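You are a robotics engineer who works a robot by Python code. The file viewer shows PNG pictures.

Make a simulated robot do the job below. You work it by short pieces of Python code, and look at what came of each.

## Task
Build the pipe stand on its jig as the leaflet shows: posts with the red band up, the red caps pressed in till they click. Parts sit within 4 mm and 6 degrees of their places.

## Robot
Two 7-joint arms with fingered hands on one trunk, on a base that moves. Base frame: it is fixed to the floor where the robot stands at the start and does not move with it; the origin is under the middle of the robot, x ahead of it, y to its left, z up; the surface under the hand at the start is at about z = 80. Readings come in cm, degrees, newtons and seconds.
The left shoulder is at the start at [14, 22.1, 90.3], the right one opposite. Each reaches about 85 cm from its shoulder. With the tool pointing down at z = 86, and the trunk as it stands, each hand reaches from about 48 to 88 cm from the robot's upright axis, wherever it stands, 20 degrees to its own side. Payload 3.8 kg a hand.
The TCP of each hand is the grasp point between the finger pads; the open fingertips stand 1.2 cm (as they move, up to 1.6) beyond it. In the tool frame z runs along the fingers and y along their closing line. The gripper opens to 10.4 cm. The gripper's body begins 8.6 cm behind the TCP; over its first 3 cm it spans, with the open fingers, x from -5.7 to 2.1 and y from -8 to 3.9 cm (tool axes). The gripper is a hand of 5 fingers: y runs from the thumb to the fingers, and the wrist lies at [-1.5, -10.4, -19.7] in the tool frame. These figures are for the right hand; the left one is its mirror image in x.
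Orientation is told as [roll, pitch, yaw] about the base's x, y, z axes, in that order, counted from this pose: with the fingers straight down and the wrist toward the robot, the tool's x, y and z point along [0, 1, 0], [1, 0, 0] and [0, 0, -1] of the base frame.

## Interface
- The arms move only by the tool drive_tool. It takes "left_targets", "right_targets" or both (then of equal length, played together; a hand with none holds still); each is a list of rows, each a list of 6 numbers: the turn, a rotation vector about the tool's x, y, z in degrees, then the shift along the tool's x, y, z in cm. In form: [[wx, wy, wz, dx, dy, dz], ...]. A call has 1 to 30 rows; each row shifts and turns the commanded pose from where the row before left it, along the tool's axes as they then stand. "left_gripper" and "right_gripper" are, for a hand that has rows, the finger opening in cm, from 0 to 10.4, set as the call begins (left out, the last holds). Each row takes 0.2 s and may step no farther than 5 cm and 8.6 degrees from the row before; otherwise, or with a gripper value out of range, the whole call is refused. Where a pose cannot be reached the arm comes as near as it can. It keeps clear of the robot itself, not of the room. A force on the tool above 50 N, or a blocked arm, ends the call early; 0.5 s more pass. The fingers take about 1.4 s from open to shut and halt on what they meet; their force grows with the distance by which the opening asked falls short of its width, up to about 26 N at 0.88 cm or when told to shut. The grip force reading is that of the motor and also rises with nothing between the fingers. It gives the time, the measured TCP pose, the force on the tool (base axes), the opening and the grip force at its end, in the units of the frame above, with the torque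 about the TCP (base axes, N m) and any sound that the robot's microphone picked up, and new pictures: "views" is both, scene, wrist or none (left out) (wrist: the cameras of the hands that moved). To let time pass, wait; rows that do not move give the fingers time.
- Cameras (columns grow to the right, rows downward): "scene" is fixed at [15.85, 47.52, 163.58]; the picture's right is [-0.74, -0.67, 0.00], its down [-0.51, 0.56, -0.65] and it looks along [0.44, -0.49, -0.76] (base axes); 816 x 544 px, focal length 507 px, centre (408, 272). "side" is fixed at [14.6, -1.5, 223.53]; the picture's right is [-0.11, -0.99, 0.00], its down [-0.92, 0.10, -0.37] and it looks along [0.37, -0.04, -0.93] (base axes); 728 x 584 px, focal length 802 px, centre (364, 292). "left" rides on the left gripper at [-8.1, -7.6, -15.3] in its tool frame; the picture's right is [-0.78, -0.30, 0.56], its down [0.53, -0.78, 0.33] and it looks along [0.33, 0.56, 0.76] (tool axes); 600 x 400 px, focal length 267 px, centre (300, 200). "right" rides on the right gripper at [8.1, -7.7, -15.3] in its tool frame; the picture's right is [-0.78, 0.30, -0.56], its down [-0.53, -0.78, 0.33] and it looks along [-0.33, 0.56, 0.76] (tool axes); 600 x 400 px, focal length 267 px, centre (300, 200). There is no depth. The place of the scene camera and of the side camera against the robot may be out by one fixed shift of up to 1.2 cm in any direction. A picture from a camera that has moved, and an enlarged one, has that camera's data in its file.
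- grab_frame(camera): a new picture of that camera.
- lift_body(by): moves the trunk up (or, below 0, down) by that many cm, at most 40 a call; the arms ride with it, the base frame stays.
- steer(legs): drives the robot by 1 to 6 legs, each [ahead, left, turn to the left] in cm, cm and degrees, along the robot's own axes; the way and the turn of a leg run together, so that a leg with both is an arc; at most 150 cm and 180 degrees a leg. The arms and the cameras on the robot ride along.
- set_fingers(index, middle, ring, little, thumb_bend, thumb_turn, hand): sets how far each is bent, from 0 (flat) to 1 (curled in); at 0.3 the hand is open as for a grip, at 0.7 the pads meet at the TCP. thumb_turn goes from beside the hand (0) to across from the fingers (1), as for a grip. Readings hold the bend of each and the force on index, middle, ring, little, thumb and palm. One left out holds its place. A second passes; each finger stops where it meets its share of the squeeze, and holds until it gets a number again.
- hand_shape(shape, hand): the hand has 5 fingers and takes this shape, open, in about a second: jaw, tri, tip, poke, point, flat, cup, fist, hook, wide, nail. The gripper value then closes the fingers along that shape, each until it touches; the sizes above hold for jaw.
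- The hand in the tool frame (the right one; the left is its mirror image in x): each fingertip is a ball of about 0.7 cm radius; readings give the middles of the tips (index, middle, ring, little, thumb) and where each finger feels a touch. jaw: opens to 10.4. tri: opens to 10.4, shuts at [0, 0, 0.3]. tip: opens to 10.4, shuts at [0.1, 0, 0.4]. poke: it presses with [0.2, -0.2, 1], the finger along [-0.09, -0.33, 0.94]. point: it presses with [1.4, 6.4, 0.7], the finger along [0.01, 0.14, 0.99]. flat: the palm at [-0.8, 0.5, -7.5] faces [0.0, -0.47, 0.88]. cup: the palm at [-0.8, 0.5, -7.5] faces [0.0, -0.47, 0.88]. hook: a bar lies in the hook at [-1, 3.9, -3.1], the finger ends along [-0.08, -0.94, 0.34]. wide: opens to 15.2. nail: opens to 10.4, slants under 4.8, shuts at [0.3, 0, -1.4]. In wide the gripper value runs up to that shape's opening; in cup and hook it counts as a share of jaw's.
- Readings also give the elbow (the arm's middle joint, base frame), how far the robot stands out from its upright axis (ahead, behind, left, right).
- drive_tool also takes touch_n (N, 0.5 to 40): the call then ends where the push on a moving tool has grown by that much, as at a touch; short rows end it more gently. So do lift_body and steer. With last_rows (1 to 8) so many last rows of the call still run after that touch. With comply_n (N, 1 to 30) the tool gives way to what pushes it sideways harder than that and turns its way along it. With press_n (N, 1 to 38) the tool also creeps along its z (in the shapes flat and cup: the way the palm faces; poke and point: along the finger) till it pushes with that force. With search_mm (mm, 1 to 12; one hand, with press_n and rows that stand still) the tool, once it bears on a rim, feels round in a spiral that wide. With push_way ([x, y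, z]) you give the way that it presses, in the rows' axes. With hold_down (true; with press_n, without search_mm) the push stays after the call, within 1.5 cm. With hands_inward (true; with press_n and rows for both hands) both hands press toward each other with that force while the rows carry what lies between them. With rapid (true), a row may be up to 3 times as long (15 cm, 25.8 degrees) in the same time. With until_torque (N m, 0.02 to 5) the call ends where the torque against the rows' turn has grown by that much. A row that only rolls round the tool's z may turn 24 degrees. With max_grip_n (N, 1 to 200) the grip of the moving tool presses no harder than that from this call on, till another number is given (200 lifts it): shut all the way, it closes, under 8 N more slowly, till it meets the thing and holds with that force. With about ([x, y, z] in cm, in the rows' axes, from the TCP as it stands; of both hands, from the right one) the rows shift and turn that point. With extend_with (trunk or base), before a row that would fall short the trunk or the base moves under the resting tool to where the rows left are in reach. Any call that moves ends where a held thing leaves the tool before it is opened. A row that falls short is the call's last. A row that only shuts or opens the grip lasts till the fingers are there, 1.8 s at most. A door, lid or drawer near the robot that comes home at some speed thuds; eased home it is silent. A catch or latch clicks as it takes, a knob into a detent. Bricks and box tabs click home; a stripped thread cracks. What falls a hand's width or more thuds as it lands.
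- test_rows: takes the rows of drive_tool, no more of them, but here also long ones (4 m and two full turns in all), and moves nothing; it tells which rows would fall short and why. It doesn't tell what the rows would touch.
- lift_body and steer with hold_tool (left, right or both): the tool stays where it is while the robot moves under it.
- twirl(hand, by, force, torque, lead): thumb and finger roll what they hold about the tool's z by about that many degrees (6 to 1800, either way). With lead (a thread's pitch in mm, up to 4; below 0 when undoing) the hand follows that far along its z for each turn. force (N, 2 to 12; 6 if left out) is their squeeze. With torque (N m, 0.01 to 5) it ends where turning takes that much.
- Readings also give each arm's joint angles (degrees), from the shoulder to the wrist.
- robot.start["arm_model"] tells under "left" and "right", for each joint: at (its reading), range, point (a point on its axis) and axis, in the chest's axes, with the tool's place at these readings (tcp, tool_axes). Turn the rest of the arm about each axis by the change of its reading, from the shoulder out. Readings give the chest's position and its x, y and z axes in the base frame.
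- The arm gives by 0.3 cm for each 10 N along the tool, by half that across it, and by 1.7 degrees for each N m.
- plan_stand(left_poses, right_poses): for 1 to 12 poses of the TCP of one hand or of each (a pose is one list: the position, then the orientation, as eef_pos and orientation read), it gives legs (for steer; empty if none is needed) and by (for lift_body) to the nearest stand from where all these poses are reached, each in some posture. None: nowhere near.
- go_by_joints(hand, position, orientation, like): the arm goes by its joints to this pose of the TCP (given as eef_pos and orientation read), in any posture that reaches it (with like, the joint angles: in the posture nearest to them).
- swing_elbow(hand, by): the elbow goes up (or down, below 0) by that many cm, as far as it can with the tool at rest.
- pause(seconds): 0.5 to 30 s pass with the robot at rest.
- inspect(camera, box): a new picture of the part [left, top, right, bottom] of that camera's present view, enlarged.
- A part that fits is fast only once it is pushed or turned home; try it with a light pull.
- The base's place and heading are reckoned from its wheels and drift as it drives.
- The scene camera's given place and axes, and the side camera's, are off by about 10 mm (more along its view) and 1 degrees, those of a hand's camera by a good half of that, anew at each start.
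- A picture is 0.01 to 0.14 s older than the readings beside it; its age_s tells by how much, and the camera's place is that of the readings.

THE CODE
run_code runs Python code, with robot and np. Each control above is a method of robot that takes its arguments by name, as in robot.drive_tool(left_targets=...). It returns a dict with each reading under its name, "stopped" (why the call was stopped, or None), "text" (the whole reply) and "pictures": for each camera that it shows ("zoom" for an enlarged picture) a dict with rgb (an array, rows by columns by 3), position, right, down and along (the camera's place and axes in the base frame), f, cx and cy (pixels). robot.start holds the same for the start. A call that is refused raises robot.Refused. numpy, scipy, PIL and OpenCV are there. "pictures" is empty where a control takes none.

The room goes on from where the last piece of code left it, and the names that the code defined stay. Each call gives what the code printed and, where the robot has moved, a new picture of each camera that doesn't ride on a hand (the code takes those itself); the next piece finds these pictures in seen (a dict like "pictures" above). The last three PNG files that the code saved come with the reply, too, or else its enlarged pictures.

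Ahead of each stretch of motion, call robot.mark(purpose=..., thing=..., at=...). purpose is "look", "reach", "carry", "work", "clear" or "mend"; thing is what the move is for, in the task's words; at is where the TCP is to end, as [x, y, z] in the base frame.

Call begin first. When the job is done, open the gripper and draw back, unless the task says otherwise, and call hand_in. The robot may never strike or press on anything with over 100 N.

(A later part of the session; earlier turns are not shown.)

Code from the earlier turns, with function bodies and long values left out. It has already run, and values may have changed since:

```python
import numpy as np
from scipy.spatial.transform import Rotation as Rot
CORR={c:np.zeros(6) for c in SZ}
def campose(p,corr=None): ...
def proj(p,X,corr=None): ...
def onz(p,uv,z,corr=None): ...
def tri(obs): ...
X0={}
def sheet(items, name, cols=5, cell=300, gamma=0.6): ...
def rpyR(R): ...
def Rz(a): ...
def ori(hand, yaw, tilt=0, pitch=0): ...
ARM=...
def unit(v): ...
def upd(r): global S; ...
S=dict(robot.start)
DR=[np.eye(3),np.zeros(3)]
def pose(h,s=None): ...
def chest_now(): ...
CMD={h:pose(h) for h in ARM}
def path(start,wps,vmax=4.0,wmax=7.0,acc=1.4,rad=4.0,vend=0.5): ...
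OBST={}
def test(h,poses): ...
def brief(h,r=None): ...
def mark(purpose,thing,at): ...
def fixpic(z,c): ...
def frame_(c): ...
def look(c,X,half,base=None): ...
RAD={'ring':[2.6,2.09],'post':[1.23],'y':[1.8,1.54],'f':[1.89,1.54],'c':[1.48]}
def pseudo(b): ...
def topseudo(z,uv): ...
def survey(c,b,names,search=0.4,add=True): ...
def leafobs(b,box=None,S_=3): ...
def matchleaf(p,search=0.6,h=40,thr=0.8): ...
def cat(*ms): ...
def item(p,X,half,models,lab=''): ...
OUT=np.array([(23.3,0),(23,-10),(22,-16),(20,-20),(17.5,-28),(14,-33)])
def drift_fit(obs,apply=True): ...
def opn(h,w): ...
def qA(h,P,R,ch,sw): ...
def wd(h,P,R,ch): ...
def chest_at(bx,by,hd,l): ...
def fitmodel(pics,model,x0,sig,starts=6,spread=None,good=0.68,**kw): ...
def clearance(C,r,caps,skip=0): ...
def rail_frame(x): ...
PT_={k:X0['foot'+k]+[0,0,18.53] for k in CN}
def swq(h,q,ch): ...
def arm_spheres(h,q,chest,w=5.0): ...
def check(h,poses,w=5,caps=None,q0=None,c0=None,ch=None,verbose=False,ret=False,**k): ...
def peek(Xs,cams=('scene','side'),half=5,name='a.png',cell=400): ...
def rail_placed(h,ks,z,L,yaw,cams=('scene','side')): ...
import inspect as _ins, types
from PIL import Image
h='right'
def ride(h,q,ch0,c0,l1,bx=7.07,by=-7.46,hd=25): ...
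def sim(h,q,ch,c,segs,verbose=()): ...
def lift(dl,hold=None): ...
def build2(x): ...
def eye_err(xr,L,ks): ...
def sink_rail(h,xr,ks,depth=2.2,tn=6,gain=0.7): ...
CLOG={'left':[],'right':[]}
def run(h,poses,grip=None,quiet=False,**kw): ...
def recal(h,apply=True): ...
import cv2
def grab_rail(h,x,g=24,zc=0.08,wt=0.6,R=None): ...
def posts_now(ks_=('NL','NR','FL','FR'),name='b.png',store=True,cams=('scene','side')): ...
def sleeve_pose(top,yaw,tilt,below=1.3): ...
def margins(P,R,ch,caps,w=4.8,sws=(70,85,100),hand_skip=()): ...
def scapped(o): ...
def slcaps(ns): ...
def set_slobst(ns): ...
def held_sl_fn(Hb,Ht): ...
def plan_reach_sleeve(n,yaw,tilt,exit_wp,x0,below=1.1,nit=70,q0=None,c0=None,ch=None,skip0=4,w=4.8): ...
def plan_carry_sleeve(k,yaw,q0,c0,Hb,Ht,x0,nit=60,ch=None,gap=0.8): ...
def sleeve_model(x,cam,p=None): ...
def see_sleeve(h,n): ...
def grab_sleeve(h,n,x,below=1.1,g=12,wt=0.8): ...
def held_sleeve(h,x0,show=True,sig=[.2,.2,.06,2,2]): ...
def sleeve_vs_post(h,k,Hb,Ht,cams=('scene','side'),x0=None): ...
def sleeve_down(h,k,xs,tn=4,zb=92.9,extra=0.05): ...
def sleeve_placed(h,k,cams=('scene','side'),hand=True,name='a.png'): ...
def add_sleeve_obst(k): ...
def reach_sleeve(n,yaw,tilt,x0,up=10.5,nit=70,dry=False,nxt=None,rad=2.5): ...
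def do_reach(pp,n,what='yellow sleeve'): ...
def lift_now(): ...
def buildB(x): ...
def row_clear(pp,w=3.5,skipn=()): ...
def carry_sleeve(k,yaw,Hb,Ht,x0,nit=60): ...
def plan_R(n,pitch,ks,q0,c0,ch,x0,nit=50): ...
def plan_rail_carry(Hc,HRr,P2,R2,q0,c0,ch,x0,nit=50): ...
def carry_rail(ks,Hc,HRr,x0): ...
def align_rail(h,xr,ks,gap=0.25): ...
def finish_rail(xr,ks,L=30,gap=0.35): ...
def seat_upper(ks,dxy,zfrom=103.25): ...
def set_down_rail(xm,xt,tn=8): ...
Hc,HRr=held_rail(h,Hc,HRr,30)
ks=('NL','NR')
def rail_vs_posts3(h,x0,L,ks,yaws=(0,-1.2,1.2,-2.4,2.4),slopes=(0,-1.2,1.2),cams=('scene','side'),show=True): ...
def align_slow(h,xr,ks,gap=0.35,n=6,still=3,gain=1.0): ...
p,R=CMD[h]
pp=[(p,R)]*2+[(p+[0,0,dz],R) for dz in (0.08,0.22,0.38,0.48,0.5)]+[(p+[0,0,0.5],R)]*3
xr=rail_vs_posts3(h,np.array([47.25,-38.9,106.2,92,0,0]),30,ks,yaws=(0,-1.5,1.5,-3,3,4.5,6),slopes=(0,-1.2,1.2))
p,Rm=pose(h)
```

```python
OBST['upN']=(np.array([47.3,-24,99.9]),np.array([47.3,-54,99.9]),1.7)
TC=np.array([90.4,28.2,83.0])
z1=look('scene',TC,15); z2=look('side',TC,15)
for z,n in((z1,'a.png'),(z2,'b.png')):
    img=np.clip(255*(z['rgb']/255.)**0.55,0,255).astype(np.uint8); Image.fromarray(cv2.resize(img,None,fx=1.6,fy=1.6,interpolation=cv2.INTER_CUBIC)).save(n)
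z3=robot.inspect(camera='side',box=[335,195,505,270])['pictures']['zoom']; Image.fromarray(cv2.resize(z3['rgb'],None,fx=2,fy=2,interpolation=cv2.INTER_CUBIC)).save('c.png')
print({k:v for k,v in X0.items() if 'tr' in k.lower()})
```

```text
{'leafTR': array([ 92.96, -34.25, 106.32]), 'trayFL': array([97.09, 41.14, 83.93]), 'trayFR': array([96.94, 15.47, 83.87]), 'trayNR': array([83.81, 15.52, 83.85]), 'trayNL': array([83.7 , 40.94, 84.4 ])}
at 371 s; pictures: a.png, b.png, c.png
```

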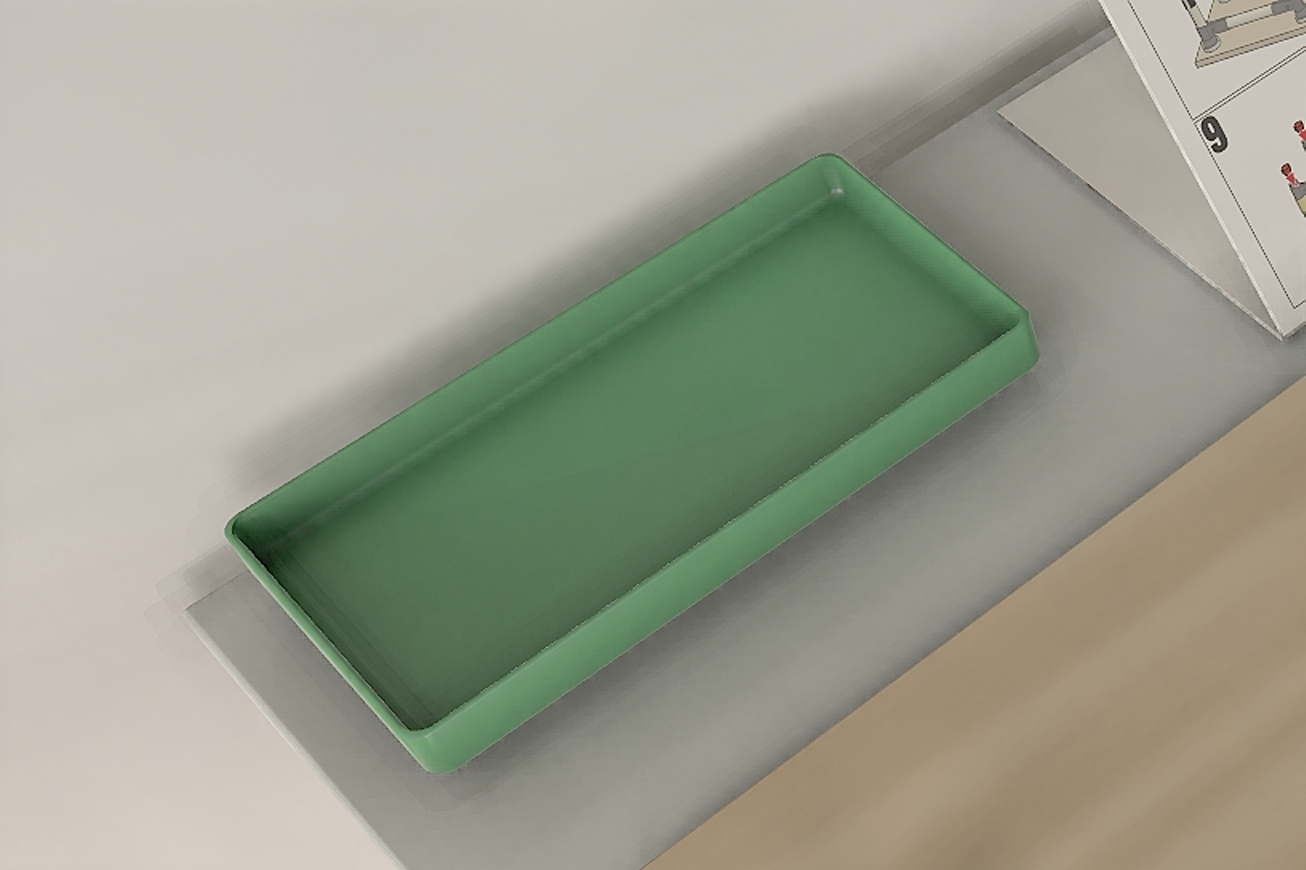

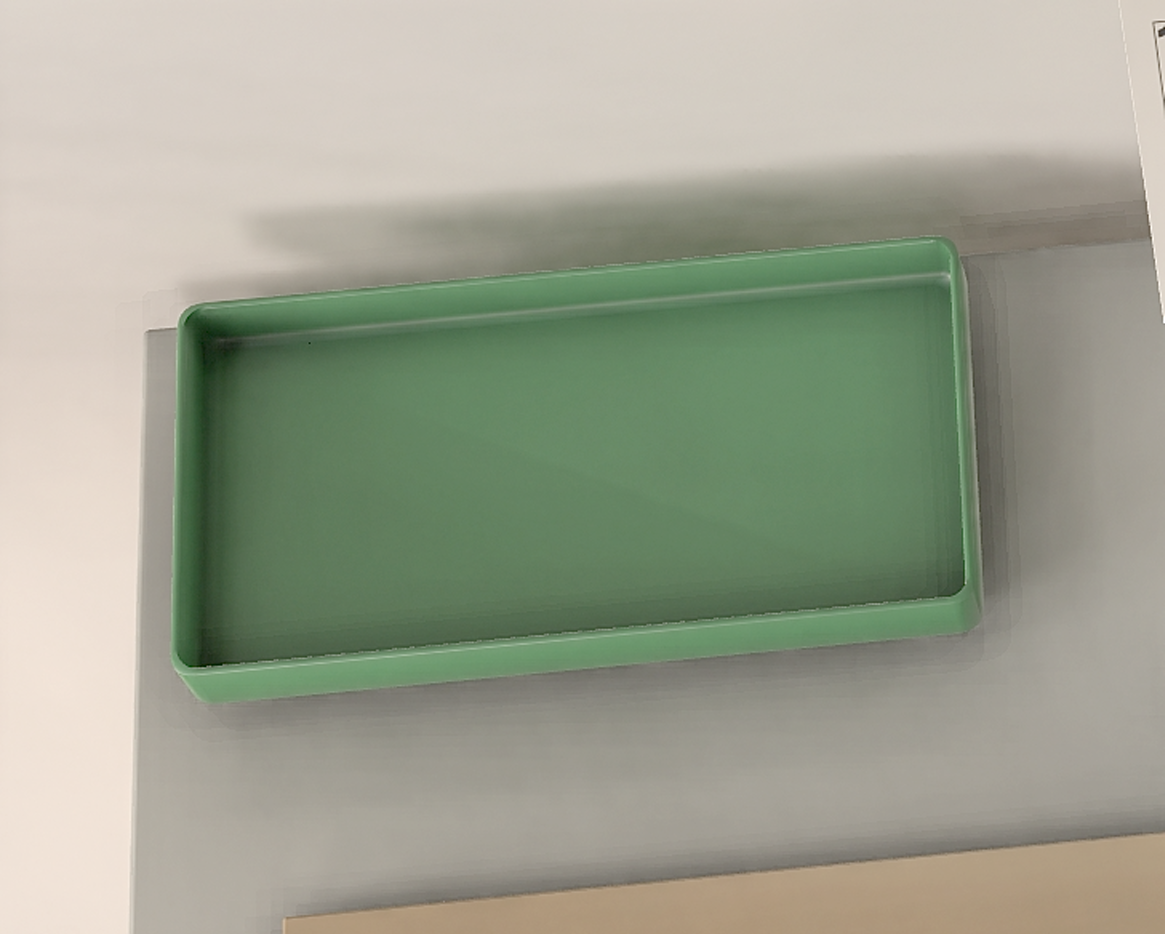

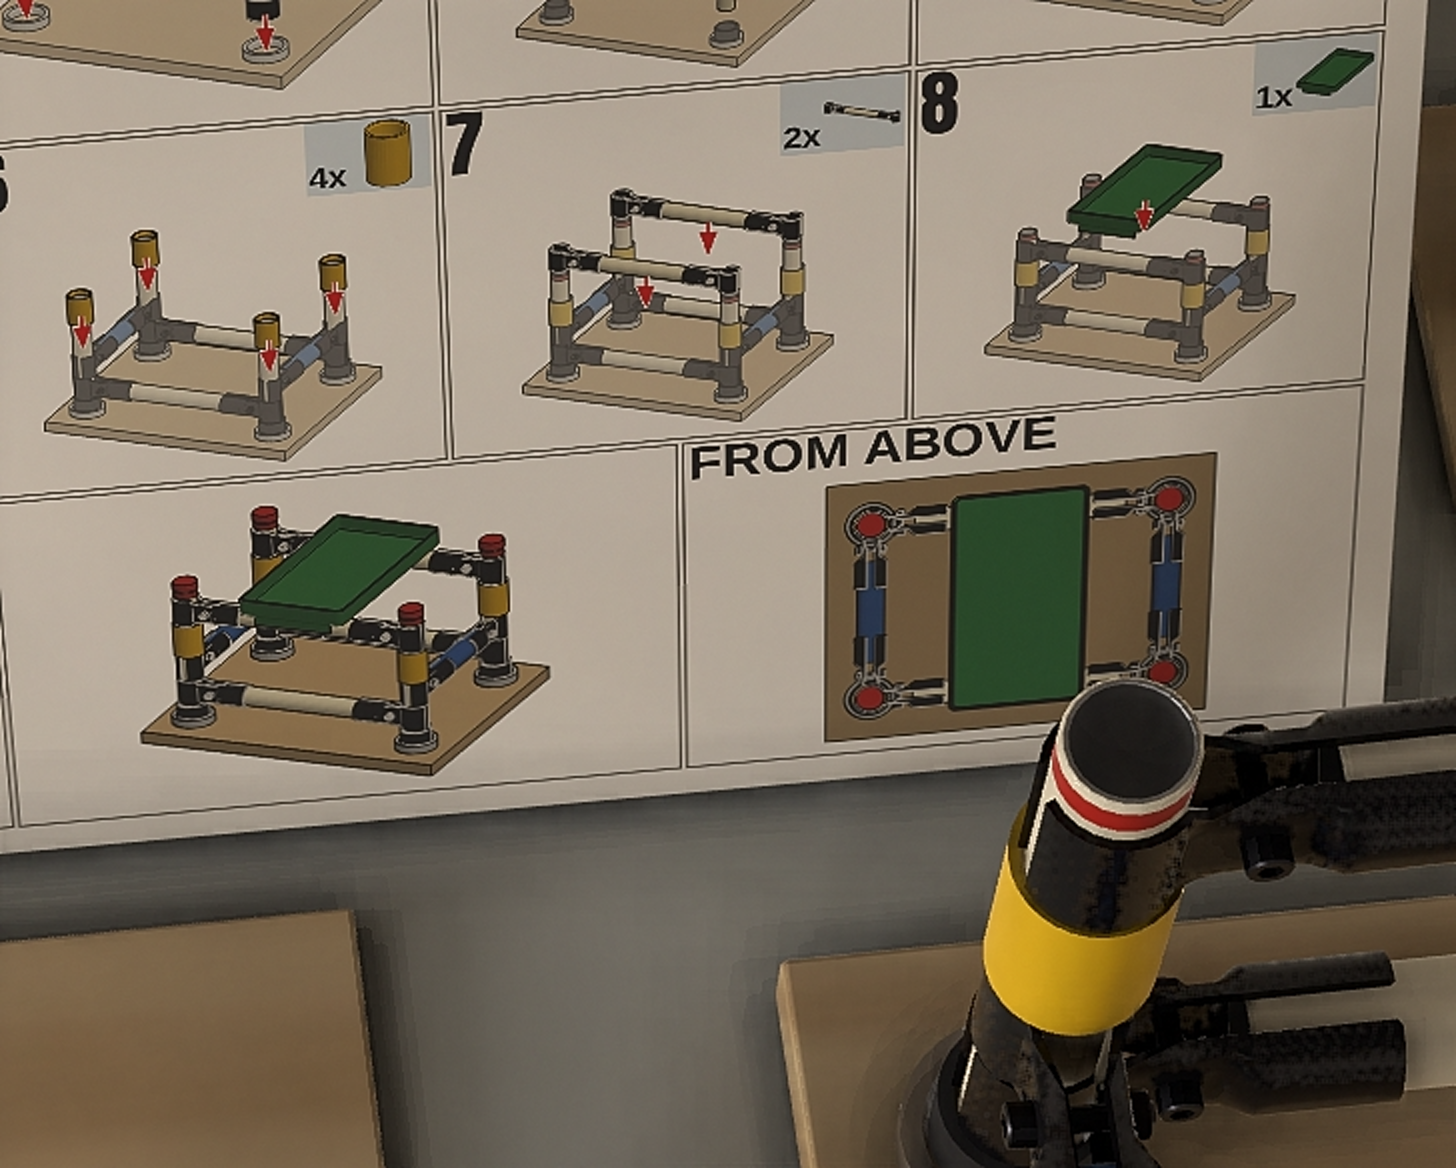

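```python
def seg(a,b,n):
    t=np.linspace(0,1,n)[:,None]; return a+(b-a)*t,np.tile(unit(b-a),(n,1))
def tray_pts(c,R,cam,L,W,H,t,inner=True):
    u,v,w=R.T; out=[]
    for ax,ot,ha,ho,n in((u,v,L/2,W/2,26),(v,u,W/2,L/2,14)):
        for s in(1,-1):
            nrm=s*ot; a=c+nrm*ho-ax*(ha-1.2); b=c+nrm*ho+ax*(ha-1.2); facing=(cam-(a+b)/2)@nrm>0
            if facing:
                out.append(seg(a-w*H,b-w*H,n))
                if inner: out.append(seg(a-nrm*t,b-nrm*t,n))
            else: out.append(seg(a,b,n))
    return cat(*out)
def m_tray_free(x,cam,p=None): return tray_pts(x[:3],Rz(x[3]),cam,*x[4:8])
ps=[z1,z2]
for X in (TC+[0,9,0],TC-[0,9,0]):
    for c in('scene','side'): ps.append(look(c,X,8.5))
xT,inf=fitmodel(ps,m_tray_free,[90.4,28.25,83.95,90,25.6,13.3,2.5,0.4],[.2,.2,.25,.5,.3,.3,.3,.1],searches=(0.5,0.3,0.15,0.08,0.05),starts=6,good=0.9); print(xT,inf)
sheet([item(p,TC,14,[(m_tray_free,xT)],p['cam']) for p in ps[:2]],'a.png',cols=2,cell=800,gamma=0.55)
```

```text
[90.51 28.11 84.06 89.78 25.52 13.63  2.49  0.14] {'inl': 0.79, 'n': 507, 'sd': array([0.01, 0.01, 0.02, 0.03, 0.01, 0.02, 0.02, 0.01])}
at 371 s; pictures: a.png
```

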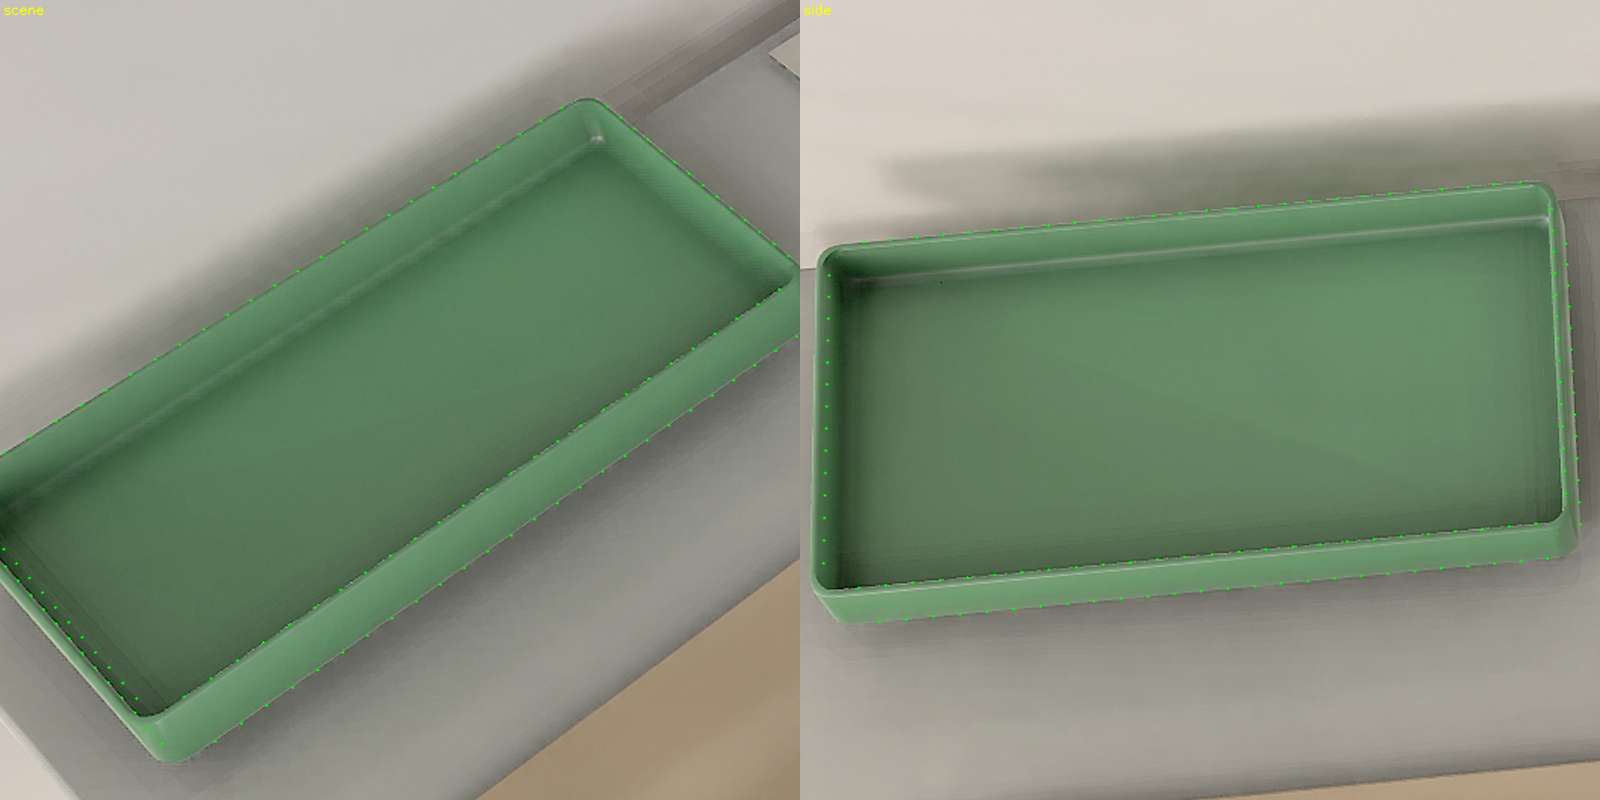

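```python
def tray_pts(c,R,cam,L,W,H,t,dr=0.0,inner=True):
    u,v,w=R.T; out=[]
    for ax,ot,ha,ho,n in((u,v,L/2,W/2,26),(v,u,W/2,L/2,14)):
        for s in(1,-1):
            nrm=s*ot; a=c+nrm*ho-ax*(ha-1.4); b=c+nrm*ho+ax*(ha-1.4); facing=(cam-(a+b)/2)@nrm>0
            if facing:
                out.append(seg(a-w*H-nrm*dr,b-w*H-nrm*dr,n))
                if inner: out.append(seg(a-nrm*t,b-nrm*t,n))
            else: out.append(seg(a,b,n))
    return cat(*out)
def m_tray_free(x,cam,p=None): return tray_pts(x[:3],Rz(x[3]),cam,*x[4:9])
xT,inf=fitmodel(ps,m_tray_free,[90.45,28.33,84.06,89.8,26.0,13.7,2.4,0.3,0.1],[.15,.1,.2,.3,.15,.2,.3,.1,.15],searches=(0.25,0.15,0.08,0.05),starts=8,good=0.92); print(xT,inf)
its=[item(p,TC+[0,s*9,0],8,[(m_tray_free,xT)],p['cam']) for p,s in zip(ps[2:],(1,1,-1,-1))]
sheet(its,'a.png',cols=2,cell=620,gamma=0.55)
```

```text
[90.39 28.33 84.04 89.78 25.93 13.61  2.15  0.26 -0.05] {'inl': 0.89, 'n': 508, 'sd': array([0.01, 0.  , 0.02, 0.03, 0.02, 0.02, 0.02, 0.01, 0.01])}
at 371 s; pictures: a.png
```

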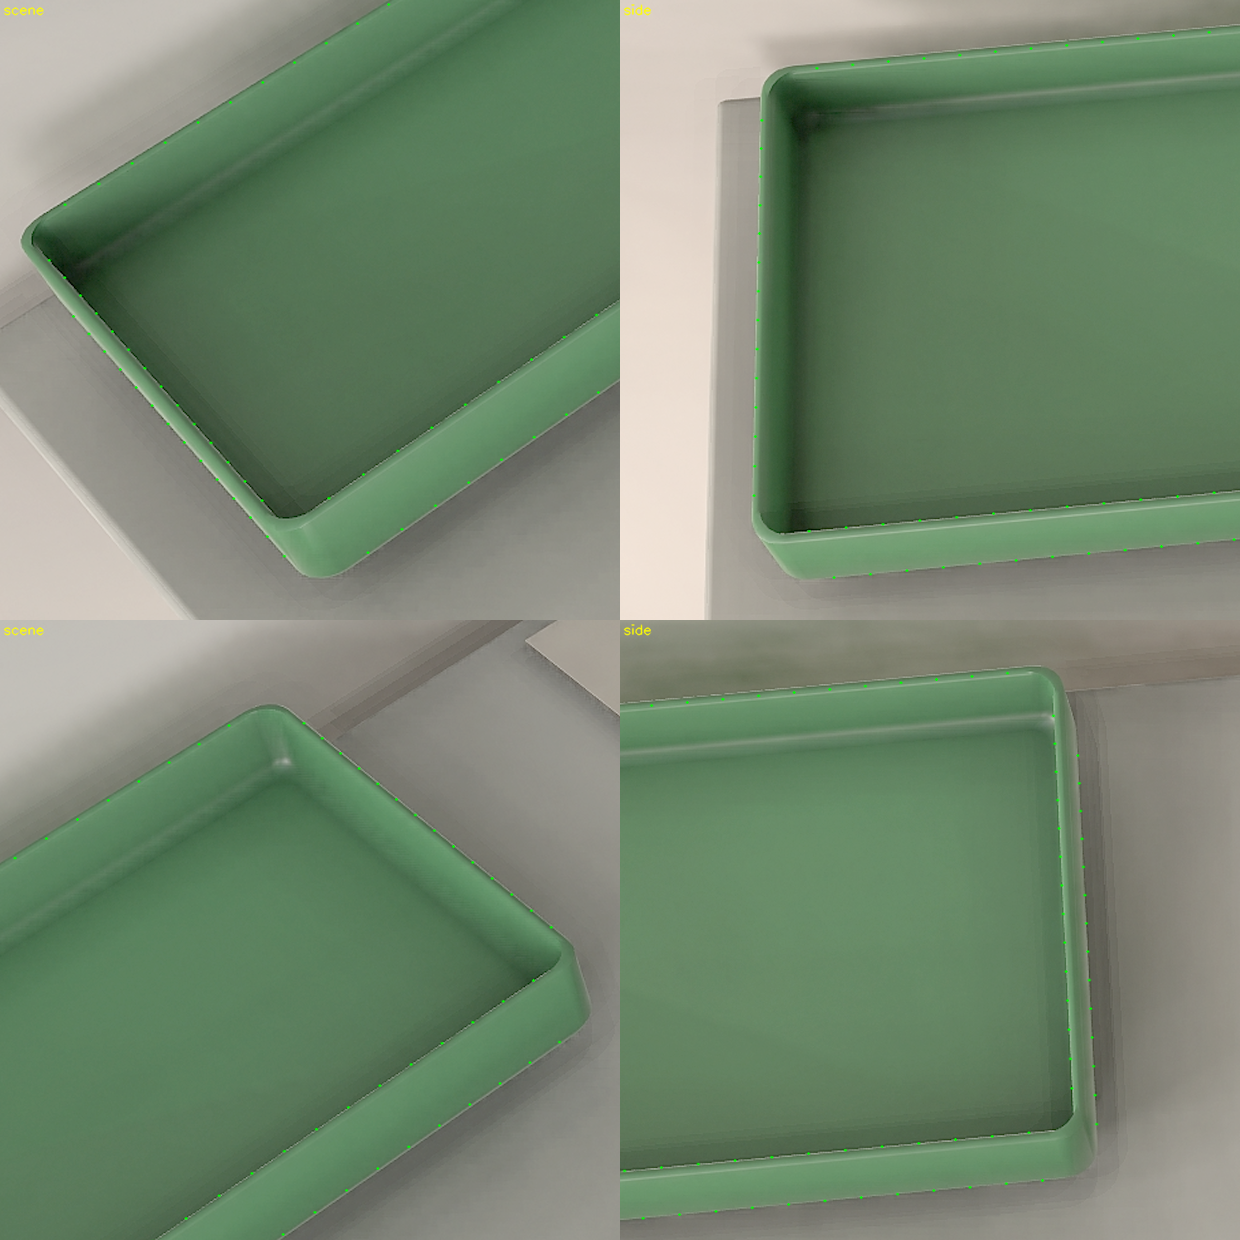

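```python
TR=dict(L=26.0,W=13.72,H=2.3,t=0.28); XT=np.array([90.44,28.33,84.04,89.8,0,0])
def marg(hh,P,R,ch,caps,w=4.0,sws=(70,85,100)):
    b_=None
    for sw in sws:
        q=qA(hh,P,R,ch,sw)
        if q is None: return (-9,'D%.0f'%wd(hh,P,R,ch))
        m=np.minimum(q-ARM[hh]['rng'][:,0],ARM[hh]['rng'][:,1]-q); C,r=arm_spheres(hh,q,ch,w); a=clearance(C[21:],r[21:],caps)[0]
        s_=min(m.min()/3,a,(q[3]-15)/4,6)
        if b_ is None or s_>b_[0]: b_=(round(float(s_),1),sw)
    return b_
CAP={'c1':np.array([62.04,-2.67,82.9]),'c2':np.array([56.93,-1.64,82.9]),'c3':np.array([66.08,36.68,82.9]),'c4':np.array([48.0,24.72,82.9])}
def bestyaw(hh,P,ch,yaws):
    return max((marg(hh,P,ori(hh,y,0,0),ch,OBST,sws=(85,))[0],y) for y in yaws)
for st in ((12,-4,-10),(10,-2,-18),(13,-5,0),(8,0,-25),(12,0,-10),(10,-6,-18)):
    print(st)
    for l in (12,16,20):
        ch=chest_at(*st,l)
        print('   lift',l,'pick',marg('left',[90.4,28.3,81.8],ori('left',0,0,2),ch,OBST),'place',[marg('left',[57.75,-39,z],ori('left',-90,0,2),ch,OBST) for z in(108,101.5)])
    for l in (24,30):
        ch=chest_at(*st,l)
        print('   lift',l,'L',[bestyaw('left',P_,ch,range(-90,31,30)) for P_ in (CAP['c3'],CAP['c4'],PT_['FL']+[0,0,1],PT_['NL']+[0,0,1])],'R',[bestyaw('right',P_,ch,range(-60,91,30)) for P_ in (CAP['c1'],CAP['c2'],PT_['FR']+[0,0,1],PT_['NR']+[0,0,1])])
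print(S['left_joint angles'],pose('left')[0],S['robot x, y, heading'])
za=robot.inspect(camera='scene',box=[400,0,560,140])['pictures']['zoom']; zb=robot.inspect(camera='side',box=[600,30,728,200])['pictures']['zoom']
za=fixpic(za,'scene'); zb=fixpic(zb,'side'); ims=[]
for z in (za,zb):
    img=np.clip(255*(z['rgb']/255.)**0.8,0,255).astype(np.uint8).copy()
    for zz in np.arange(82,125,2.): 
        u=proj(z,np.array([99.6,-69.1,zz])); cv2.circle(img,(int(round(u[0])),int(round(u[1]))),1,(0,255,0),-1)
    ims.append(img)
Image.fromarray(ims[0]).save('a.png'); Image.fromarray(ims[1]).save('b.png')
```

```text
(12, -4, -10)
   lift 12 pick (6.0, 70) place [(1.5, 100), (3.4, 100)]
   lift 16 pick (6.0, 70) place [(1.8, 100), (3.2, 100)]
   lift 20 pick (4.3, 100) place [(1.9, 100), (2.9, 100)]
   lift 24 L [(6.0, -60), (2.7, -30), (6.0, 0), (6.0, -30)] R [(1.9, -60), (1.7, -60), (6.0, 0), (6.0, 0)]
   lift 30 L [(6.0, -60), (-3.4, -30), (6.0, 0), (6.0, -30)] R [(3.9, -30), (4.3, -30), (6.0, 0), (6.0, 0)]
(10, -2, -18)
   lift 12 pick (6.0, 70) place [(4.2, 100), (6.0, 100)]
   lift 16 pick (6.0, 70) place [(4.3, 100), (5.7, 100)]
   lift 20 pick (6.0, 70) place [(4.3, 100), (5.3, 100)]
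   lift 24 L [(6.0, -90), (4.4, -60), (6.0, 0), (6.0, -30)] R [(3.3, -30), (4.0, -30), (6.0, 0), (6.0, 0)]
   lift 30 L [(5.7, -90), (-1.1, -60), (6.0, 0), (6.0, -30)] R [(4.7, 0), (5.8, 0), (6.0, -30), (6.0, 0)]
(13, -5, 0)
   lift 12 pick (6.0, 70) place [(-9, 'D63'), (-1.9, 100)]
   lift 16 pick (3.0, 70) place [(-9, 'D62'), (-2.1, 100)]
   lift 20 pick (-9, 'D64') place [(-5.5, 100), (-2.5, 100)]
   lift 24 L [(6.0, 30), (-2.1, -30), (6.0, -30), (6.0, -30)] R [(1.3, 90), (1.0, 90), (6.0, 0), (6.0, 0)]
   lift 30 L [(6.0, 30), (-6.2, 30), (6.0, -60), (6.0, -30)] R [(3.2, 90), (2.9, -30), (6.0, 0), (6.0, 0)]
(8, 0, -25)
   lift 12 pick (6.0, 70) place [(6.0, 85), (6.0, 70)]
   lift 16 pick (6.0, 70) place [(6.0, 85), (6.0, 70)]
   lift 20 pick (6.0, 70) place [(6.0, 85), (6.0, 70)]
   lift 24 L [(3.0, 0), (4.7, -90), (6.0, 0), (6.0, -30)] R [(4.7, 0), (6.0, 0), (-9, 90), (6.0, 0)]
   lift 30 L [(6.0, -90), (0.6, -60), (6.0, 0), (6.0, -30)] R [(4.2, 30), (6.0, 0), (-9, 90), (6.0, 0)]
(12, 0, -10)
   lift 12 pick (6.0, 70) place [(-9, 'D64'), (-1.6, 100)]
   lift 16 pick (6.0, 70) place [(-9, 'D63'), (-2.2, 100)]
   lift 20 pick (5.9, 70) place [(-9, 'D63'), (-9, 'D62')]
   lift 24 L [(6.0, -60), (0.8, -30), (6.0, -30), (6.0, -30)] R [(1.7, -60), (1.6, -30), (6.0, 0), (6.0, 0)]
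   lift 30 L [(6.0, -60), (-3.4, 30), (6.0, -30), (6.0, -30)] R [(4.9, -60), (5.8, -60), (6.0, 0), (6.0, 0)]
(10, -6, -18)
   lift 12 pick (6.0, 70) place [(6.0, 70), (6.0, 70)]
   lift 16 pick (6.0, 70) place [(6.0, 70), (6.0, 70)]
   lift 20 pick (4.2, 70) place [(6.0, 70), (6.0, 70)]
   lift 24 L [(6.0, -90), (4.8, -60), (6.0, 0), (6.0, -30)] R [(2.2, -30), (3.3, -30), (6.0, 0), (5.3, -60)]
   lift 30 L [(-6.5, 0), (0.5, -30), (6.0, 0), (6.0, -30)] R [(4.5, 0), (5.5, 0), (6.0, 0), (5.8, -60)]
[43.2, 104.6, -28.2, 122.1, 87.1, -62.9, 33.1] [ 28.64  45.53 115.1 ] [7.06, -7.45, 24.9]
at 371 s; pictures: a.png, b.png
```

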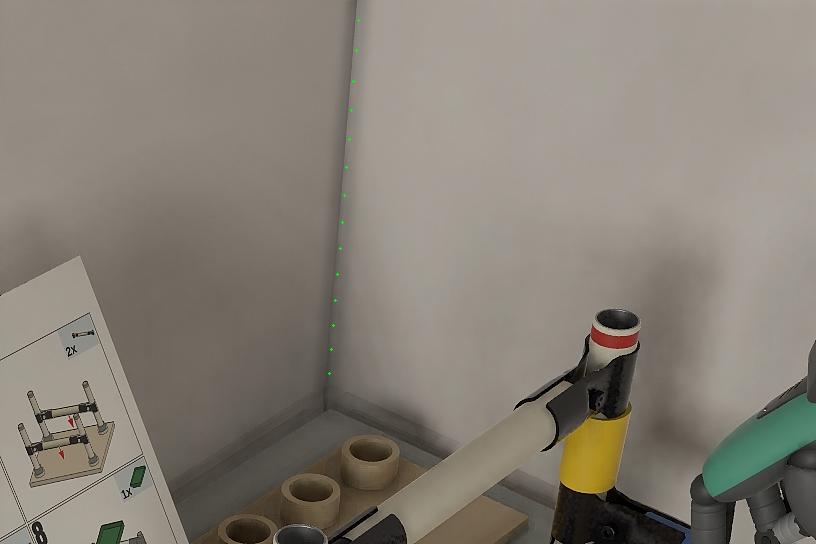

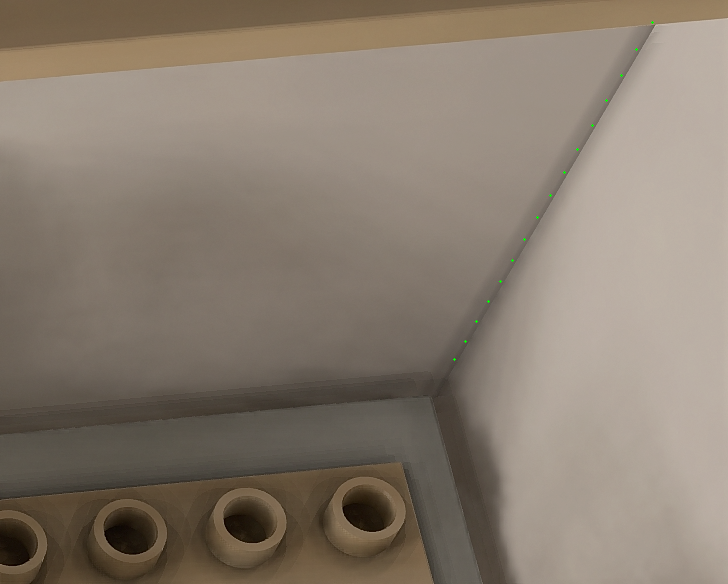

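```python
print(DR)
print(onz(zb,(430,397),80),onz(za,(328,409),80))
print(tri([(za,(356,10)),(zb,(654,25))]) if False else '')
def vline(z,a,b):
    t=campose(z)[1]; n=unit(np.cross(onz(z,a,0)-t,onz(z,b,0)-t)); return n,t
n1,t1=vline(za,(356.5,5),(330.5,350)); n2,t2=vline(zb,(654,26),(457,360)); print(n1,n2)
print(np.linalg.solve(np.array([n1[:2],n2[:2]]),[n1@t1-n1[2]*100,n2@t2-n2[2]*100]))
```

```text
[array([[1., 0., 0.],
       [0., 1., 0.],
       [0., 0., 1.]]), array([0., 0., 0.])]
[ 98.38 -68.    80.  ] [ 98.43 -67.69  80.  ]

[ 0.81  0.59 -0.01] [0.62 0.78 0.  ]
[100.47 -70.03]
at 371 s; pictures: none, as the robot has not moved
```

```python
_cs=_ins.getsource(clearance).replace("99.3-C","100.2-C").replace("+69.0-r","+69.6-r"); exec(_cs)
ST=(9.0,-3.0,-18.0); B=(7.06,-7.45,24.9)
def carry_base(p,R,b0,b1):
    Q=Rz(b1[2]-b0[2]); return Q@(p-[b0[0],b0[1],0])+[b1[0],b1[1],0],Q@R
hl='left'; ql=np.array(S['left_joint angles']); cl=carry_base(*CMD[hl],B,ST); print(cl[0],rpyR(cl[1]))
for dl in (-10,-13):
    q,ch,c=ride(hl,ql,chest_at(*ST,30),cl,30+dl,*ST); print('lift',30+dl,q.round(),swq(hl,q,ch),c[0])
    Rt=ori('left',-0.2,0,2); Pt=np.array([90.4,28.3,81.8]); R2=ori('left',-90,0,2)
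    sim(hl,q,ch,c,[('reach',[(Pt+[-6,0,12],Rt,5),(Pt+[0,0,5],Rt)],14),('down',[(Pt,Rt)],14),
        ('carry',[(Pt+[-1,0,4],Rt,2),(np.array([68,12,104]),ori('left',-35,0,2),8),(np.array([58,-25,109.5]),ori('left',-85,0,2),8),(np.array([57.75,-39,108.5]),R2,3),(np.array([57.75,-39,104]),R2)],14),('place',[(np.array([57.75,-39,101.5]),R2)],14)])
print(OUT)
def arc_check(b0,leg,n=21):
    a,l,th=leg; out=[]
    for f in np.linspace(0,1,n):
        t=np.radians(th*f); k=np.sinc(t/2/np.pi); d=Rz(b0[2]+th*f/2)[:2,:2]@np.array([a,l])*f*k
        pts=np.array(OUT)[:,:2]@Rz(b0[2]+th*f)[:2,:2].T+d+b0[:2]; out.append((pts[:,0].max(),pts[:,1].min()))
    return np.array(out).max(0)[0],np.array(out).min(0)[1],d+b0[:2],b0[2]+th
th=ST[2]-B[2]; d=Rz(-B[2]-th/2)[:2,:2]@(np.array(ST[:2])-B[:2])/np.sinc(np.radians(th)/2/np.pi); leg=[float(d[0]),float(d[1]),th]; print(leg,arc_check(np.array(B),leg))
```

```text
[ 60.94  21.19 115.02] [ -0.1  -0.1 -13.2]
lift 20 [ 51. 114. -33. 127.  93. -57.  33.] 102.4432502484934 [ 60.94  21.19 104.76]
   reach 12 hand (0.1, 'wallB', 6, 'row11') arm (12.3, 'leaflet', 22, 'row11') joint (18, 'j4', 'row0') end q [70, 43, -34, 38, 49, -55, 1] sw 50
   down 4 hand (0.1, 'wallB', 6, 'row3') arm (11.0, 'leaflet', 22, 'row3') joint (27, 'j4', 'row3') end q [69, 40, -34, 29, 50, -48, -4] sw 49
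   carry 26 hand (0.4, 'wallB', 6, 'row0') arm (11.4, 'leaflet', 22, 'row0') joint (9, 'j2', 'row23') end q [91, -12, -53, 46, 71, -75, -22] sw 51
   place 3 hand (5.6, 'upF', 8, 'row2') arm (12.2, 'PNL', 22, 'row2') joint (11, 'j2', 'row0') end q [88, -11, -54, 48, 70, -73, -22] sw 51
lift 17 [ 54. 117. -34. 129.  95. -55.  32.] 104.48578715239228 [ 60.94  21.19 101.58]
   reach 12 hand (0.1, 'wallB', 6, 'row11') arm (12.3, 'leaflet', 22, 'row11') joint (17, 'j4', 'row0') end q [70, 47, -31, 46, 48, -60, 4] sw 49
   down 4 hand (0.1, 'wallB', 6, 'row3') arm (11.0, 'leaflet', 22, 'row3') joint (40, 'j4', 'row3') end q [67, 45, -31, 42, 49, -54, 2] sw 51
   carry 26 hand (0.4, 'wallB', 6, 'row0') arm (11.3, 'table', 26, 'row0') joint (9, 'j2', 'row23') end q [96, -12, -52, 48, 72, -78, -19] sw 52
   place 3 hand (5.6, 'upF', 8, 'row2') arm (12.2, 'PNL', 30, 'row2') joint (11, 'j2', 'row0') end q [93, -11, -53, 50, 71, -76, -19] sw 52
[[ 23.3   0. ]
 [ 23.  -10. ]
 [ 22.  -16. ]
 [ 20.  -20. ]
 [ 17.5 -28. ]
 [ 14.  -33. ]]
[2.2566185578804423, 4.42790075654357, -42.9] (np.float64(34.72227302439038), np.float64(-38.74834732459347), array([ 9., -3.]), np.float64(-18.0))
at 371 s; pictures: none, as the robot has not moved
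```

```python
ST=(10.0,-3.5,-19.0); th=ST[2]-B[2]; d=Rz(-B[2]-th/2)[:2,:2]@(np.array(ST[:2])-B[:2])/np.sinc(np.radians(th)/2/np.pi); leg=[float(d[0]),float(d[1]),th]
OUT2=np.vstack([OUT,np.array(OUT)*[1,-1]]); OUT_=OUT; OUT=OUT2; print(leg,arc_check(np.array(B),leg))
p0,R0c=CMD[h]; pp=path(CMD[h],[(p0-3.5*R0c[:,2],R0c,2),(np.array([48.5,-35,112.5]),ori('right',0,0,-22))]); t=test(h,pp); print(check(h,pp,w=3.9),t)
if 'every row' in t:
    mark('clear','upper white rail',pp[-1][0]); opn(h,3.9); r=run(h,pp)
    if not r['stopped']:
        xp=rail_placed(h,('NL','NR'),99.9,30,90)
        mark('reach','green tray',[90.4,28.3,82]); r=upd(robot.hand_shape(shape='wide',hand='left')); print(S['left_fingertips'],S['left_width'],S['left_bend'])
        b0=np.array(S['robot x, y, heading']); r=upd(robot.steer(legs=[leg])); print(r['stopped'],S['robot x, y, heading'])
        for k_ in('left','right'): CMD[k_]=pose(k_); CLOG[k_]=[]; brief(k_)
```

```text
[3.2175164712553634, 3.887865293759296, -43.9] (np.float64(36.01049913449948), np.float64(-39.27384539390762), array([10. , -3.5]), np.float64(-19.0))
hand (0.2, 'upN', 4, 'row0') arm (7.3, 'wallR', 26, 'row2') joint (9, 'j4', 'row0') end q [104, 114, -79, 132, 91, -98, 41] sw 78 every row is in reach
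t372.4 right p [ 47.42 -38.71 100.03] rpy [-0.6 20.9  1.3] err [ 0.02  0.12 -0.08] [-0.01 -0.13  0.13] F [0.3, 0.2, 0.1] w 4.03 g 0.0 ff [0.1, 0.1, 0.0, 0.1, 0.0, 0.1] sw 89 elb [16.03, -55.77, 123.3] lift -32.0
   > right joints allow a turn about the tool's z of: [70.0, -140.0]
t373.9 right p [ 48.42 -34.94 112.45] rpy [-0.  22.  -0.3] err [-0.08  0.06 -0.05] [ 0.  -0.  -0.3] F [0.1, -0.1, 0.7] w 4.02 g 0.0 ff [0.0, 0.0, 0.0, 0.1, 0.0, 0.0] sw 79 elb [22.09, -55.67, 123.46] lift -32.0
   > right joints allow a turn about the tool's z of: [40.0, -120.0]
placed [ 47.29 -38.97  99.92  90.23  -0.06   0.05] off [ 0.05  0.01  0.02  0.03 -0.06  0.05] 0.69
[[-0.64, 8.16, -1.36], [1.07, 7.99, -1.12], [2.93, 7.44, -1.36], [4.64, 7.07, -2.98], [0.09, -8.2, -1.38]] 14.96 [0.15, 0.18, 0.19, 0.11, 0.0, 1.0]
None [9.86, -3.76, -17.2]
t377.1 left p [ 61.94  21.21 115.07] rpy [  0.    0.  -12.8] err [0. 0. 0.] [0. 0. 0.] F [1.0, -0.7, 0.3] w 15.15 g 0.1 ff [0.1, 0.1, 0.0, 0.0, 0.0, 0.0] sw 95 elb [26.3, 44.98, 130.95] lift -32.1
t377.1 right p [ 21.93 -51.62 112.5 ] rpy [ -0.1  22.1 -42.7] err [0. 0. 0.] [0. 0. 0.] F [0.2, 0.4, -0.4] w 4.02 g 0.1 ff [0.1, 0.1, 0.1, 0.0, 0.0, 0.0] sw 79 elb [-11.65, -49.0, 123.35] lift -32.1
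at 377 s; pictures: scene, side, a.png
```

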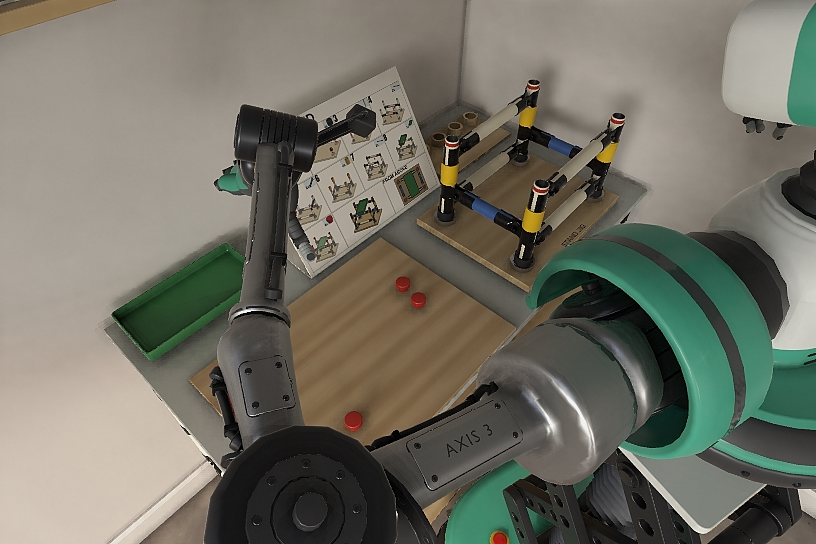

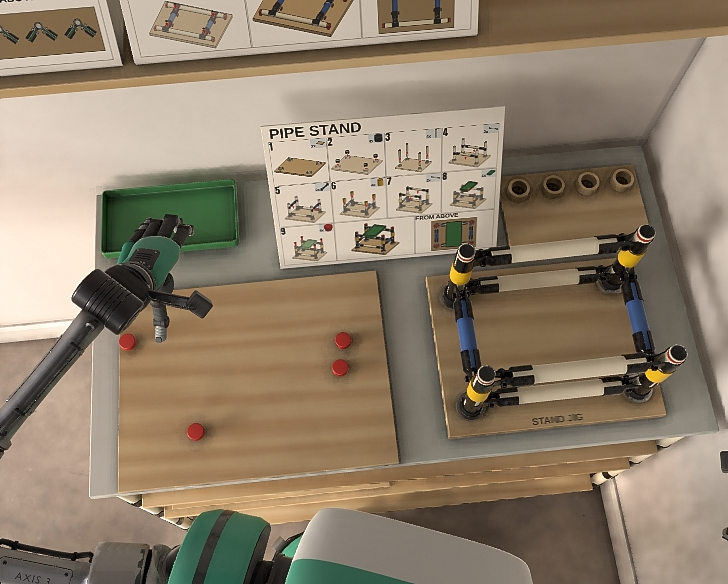

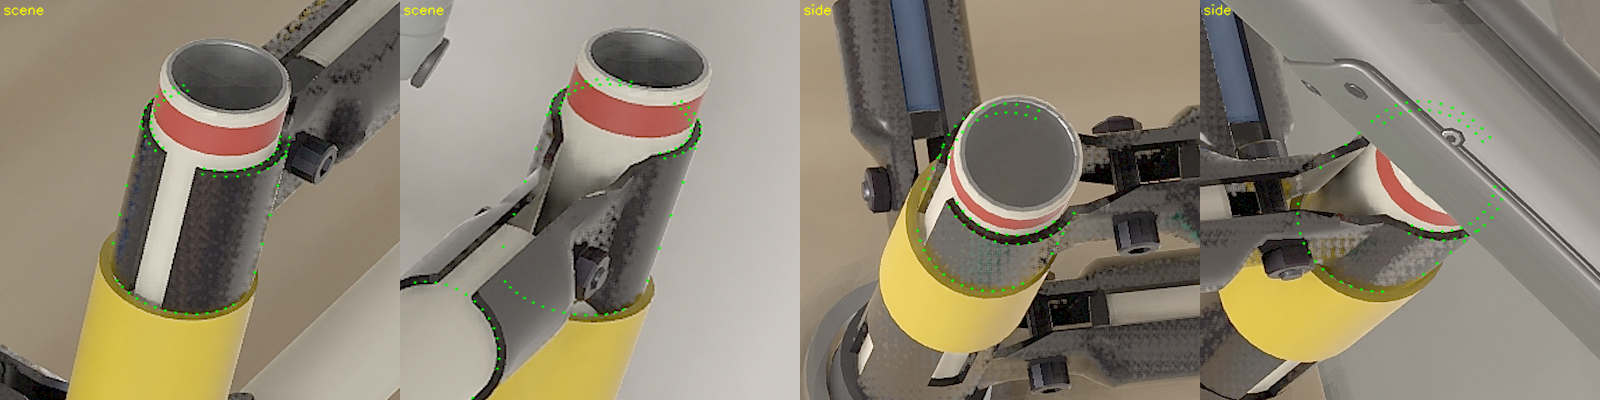

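```python
B=tuple(S['robot x, y, heading'])
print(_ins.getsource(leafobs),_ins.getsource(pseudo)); print(RAD,[k for k in X0 if k[0]=='c'],{k:X0[k] for k in X0 if k[0]=='c'},CORR)
bl=frame_('left'); br=frame_('right')
Image.fromarray(np.hstack([bl['rgb'],br['rgb']])).save('a.png')
```

```text
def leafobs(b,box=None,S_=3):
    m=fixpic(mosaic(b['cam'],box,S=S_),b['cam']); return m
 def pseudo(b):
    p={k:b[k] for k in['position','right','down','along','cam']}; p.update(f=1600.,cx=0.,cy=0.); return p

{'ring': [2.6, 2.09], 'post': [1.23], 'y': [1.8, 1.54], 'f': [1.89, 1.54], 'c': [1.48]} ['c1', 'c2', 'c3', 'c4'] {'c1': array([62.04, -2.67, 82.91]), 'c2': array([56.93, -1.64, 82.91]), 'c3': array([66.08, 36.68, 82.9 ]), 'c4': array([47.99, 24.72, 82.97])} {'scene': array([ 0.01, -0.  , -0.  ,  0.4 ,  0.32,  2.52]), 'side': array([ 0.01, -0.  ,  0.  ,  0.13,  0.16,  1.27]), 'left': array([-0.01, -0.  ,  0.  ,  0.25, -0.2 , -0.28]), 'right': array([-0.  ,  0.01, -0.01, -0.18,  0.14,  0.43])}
at 377 s; pictures: a.png
```

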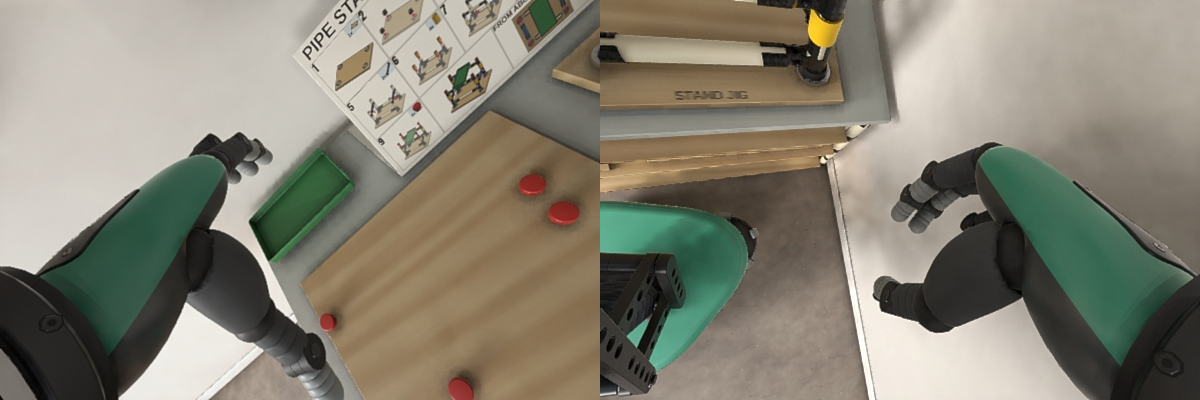

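```python
obs,its=survey('left',bl,['c1','c2','c3','c4'],search=0.9)
ml=leafobs(bl,[290,0,600,180],3); lo=matchleaf(ml,search=1.2,thr=0.75); print(len(lo),[(n,o.round(2)) for n,uv,o,m in lo][:12])
ps_=obs[0][0]
obs2=obs+[(ps_,n,topseudo(ml,uv),2.0) for n,uv,o,m in lo]
xd=drift_fit(obs2,apply=False)
sheet(its,'a.png',cols=4,cell=300)
```

```text
left c1 off [0.2  0.29 0.  ] [1.46] 3.0
left c2 off [0.19 0.25 0.  ] [1.46] 3.0
left c3 off [-0.07  0.22  0.  ] [1.46] 3.1
left c4 off [0.1 0.1 0. ] [1.48] 2.7
25 [('L1', array([ 0.57, -0.21], dtype=float32)), ('L11', array([ 0.48, -0.07], dtype=float32)), ('L12', array([ 0.53, -0.12], dtype=float32)), ('L17', array([ 0.41, -0.12], dtype=float32)), ('L19', array([ 0.51, -0.19], dtype=float32)), ('L20', array([ 0.47, -0.15], dtype=float32)), ('L23', array([ 0.49, -0.13], dtype=float32)), ('L24', array([ 0.38, -0.1 ], dtype=float32)), ('L25', array([ 0.41, -0.06], dtype=float32)), ('L29', array([ 0.46, -0.04], dtype=float32)), ('L3', array([ 0.38, -0.08], dtype=float32)), ('L30', array([ 0.43, -0.1 ], dtype=float32))]
drift [-0.2   0.08 -0.32] sd [0.13 0.13 0.11] pose noise [ 0.    0.02 -0.01 -0.04 -0.02 -0.08] rms 0.26
at 377 s; pictures: a.png
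```

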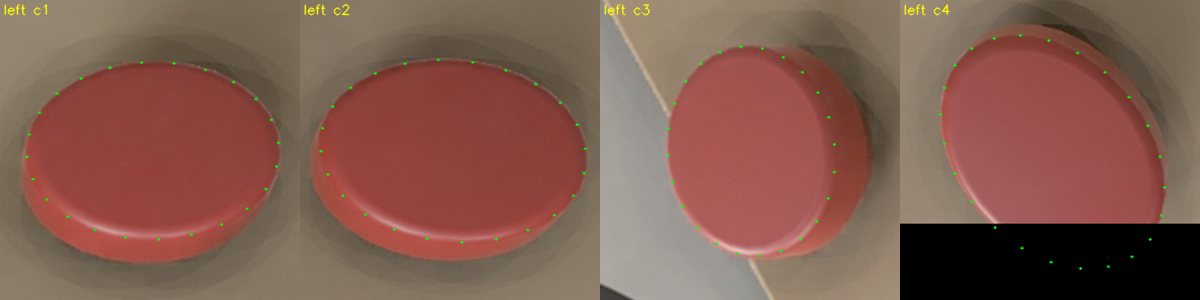

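```python
xd=drift_fit(obs2,apply=True); print(DR)
mark('reach','green tray',[90.4,28.3,82]); r=lift(-13); brief('left'); print(S['left_joint angles'],S['right_joint angles'],S['stands out'],chest_now()[1])
hl='left'; Rt=ori('left',-0.2,0,1.5); Pt=np.array([90.4,28.3,81.8])
wT=[(Pt+[-7,-0.5,12],Rt,6),(Pt+[-0.3,0,4.6],Rt)]
pp=path(CMD[hl],wT); print(len(pp),check(hl,pp,w=13.6),test(hl,pp))
```

```text
drift [-0.2   0.08 -0.32] sd [0.13 0.13 0.11] pose noise [ 0.    0.02 -0.01 -0.04 -0.02 -0.08] rms 0.26
[array([[ 1.  ,  0.01,  0.  ],
       [-0.01,  1.  ,  0.  ],
       [ 0.  ,  0.  ,  1.  ]]), array([-0.18,  0.13,  0.  ])]
left moved [ -0.18   0.11 -12.81] err vs. plain ride [-0.18  0.11  0.19]
right moved [  0.14   0.08 -13.  ] err vs. plain ride [0.14 0.08 0.  ]
t379.4 right p [ 21.6  -51.53  99.5 ] rpy [ -0.3   22.1  -42.82] err [0.14 0.08 0.  ] [-0.14  0.13  0.28] F [0.3, -0.1, -0.6] w 4.02 g 0.1 ff [0.0, 0.0, 0.0, 0.0, 0.0, 0.0] sw 103 elb [-12.35, -43.53, 120.51] lift -19.1
t379.4 left p [ 61.7   21.1  102.26] rpy [  0.    -0.2  -13.02] err [-0.18  0.11  0.19] [-0.05 -0.19  0.1 ] F [0.8, -0.6, 0.5] w 15.15 g 0.1 ff [0.0, 0.1, 0.0, 0.0, 0.0, 0.0] sw 103 elb [24.7, 43.26, 120.48] lift -19.1
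[55.8, 116.5, -33.8, 128.2, 95.0, -56.8, 31.3] [75.1, 133.5, -52.1, 136.4, 106.8, -77.7, 34.6] [51.5, 38.0, 56.4, 51.7] [ 11.98  -4.24 111.76]
11 hand (0.8, 'wallB', 6, 'row10') arm (12.0, 'table', 26, 'row9') joint (17, 'j4', 'row0') end q [67, 50, -31, 52, 50, -61, 6] sw 52 every row is in reach
at 379 s; pictures: scene, side
```

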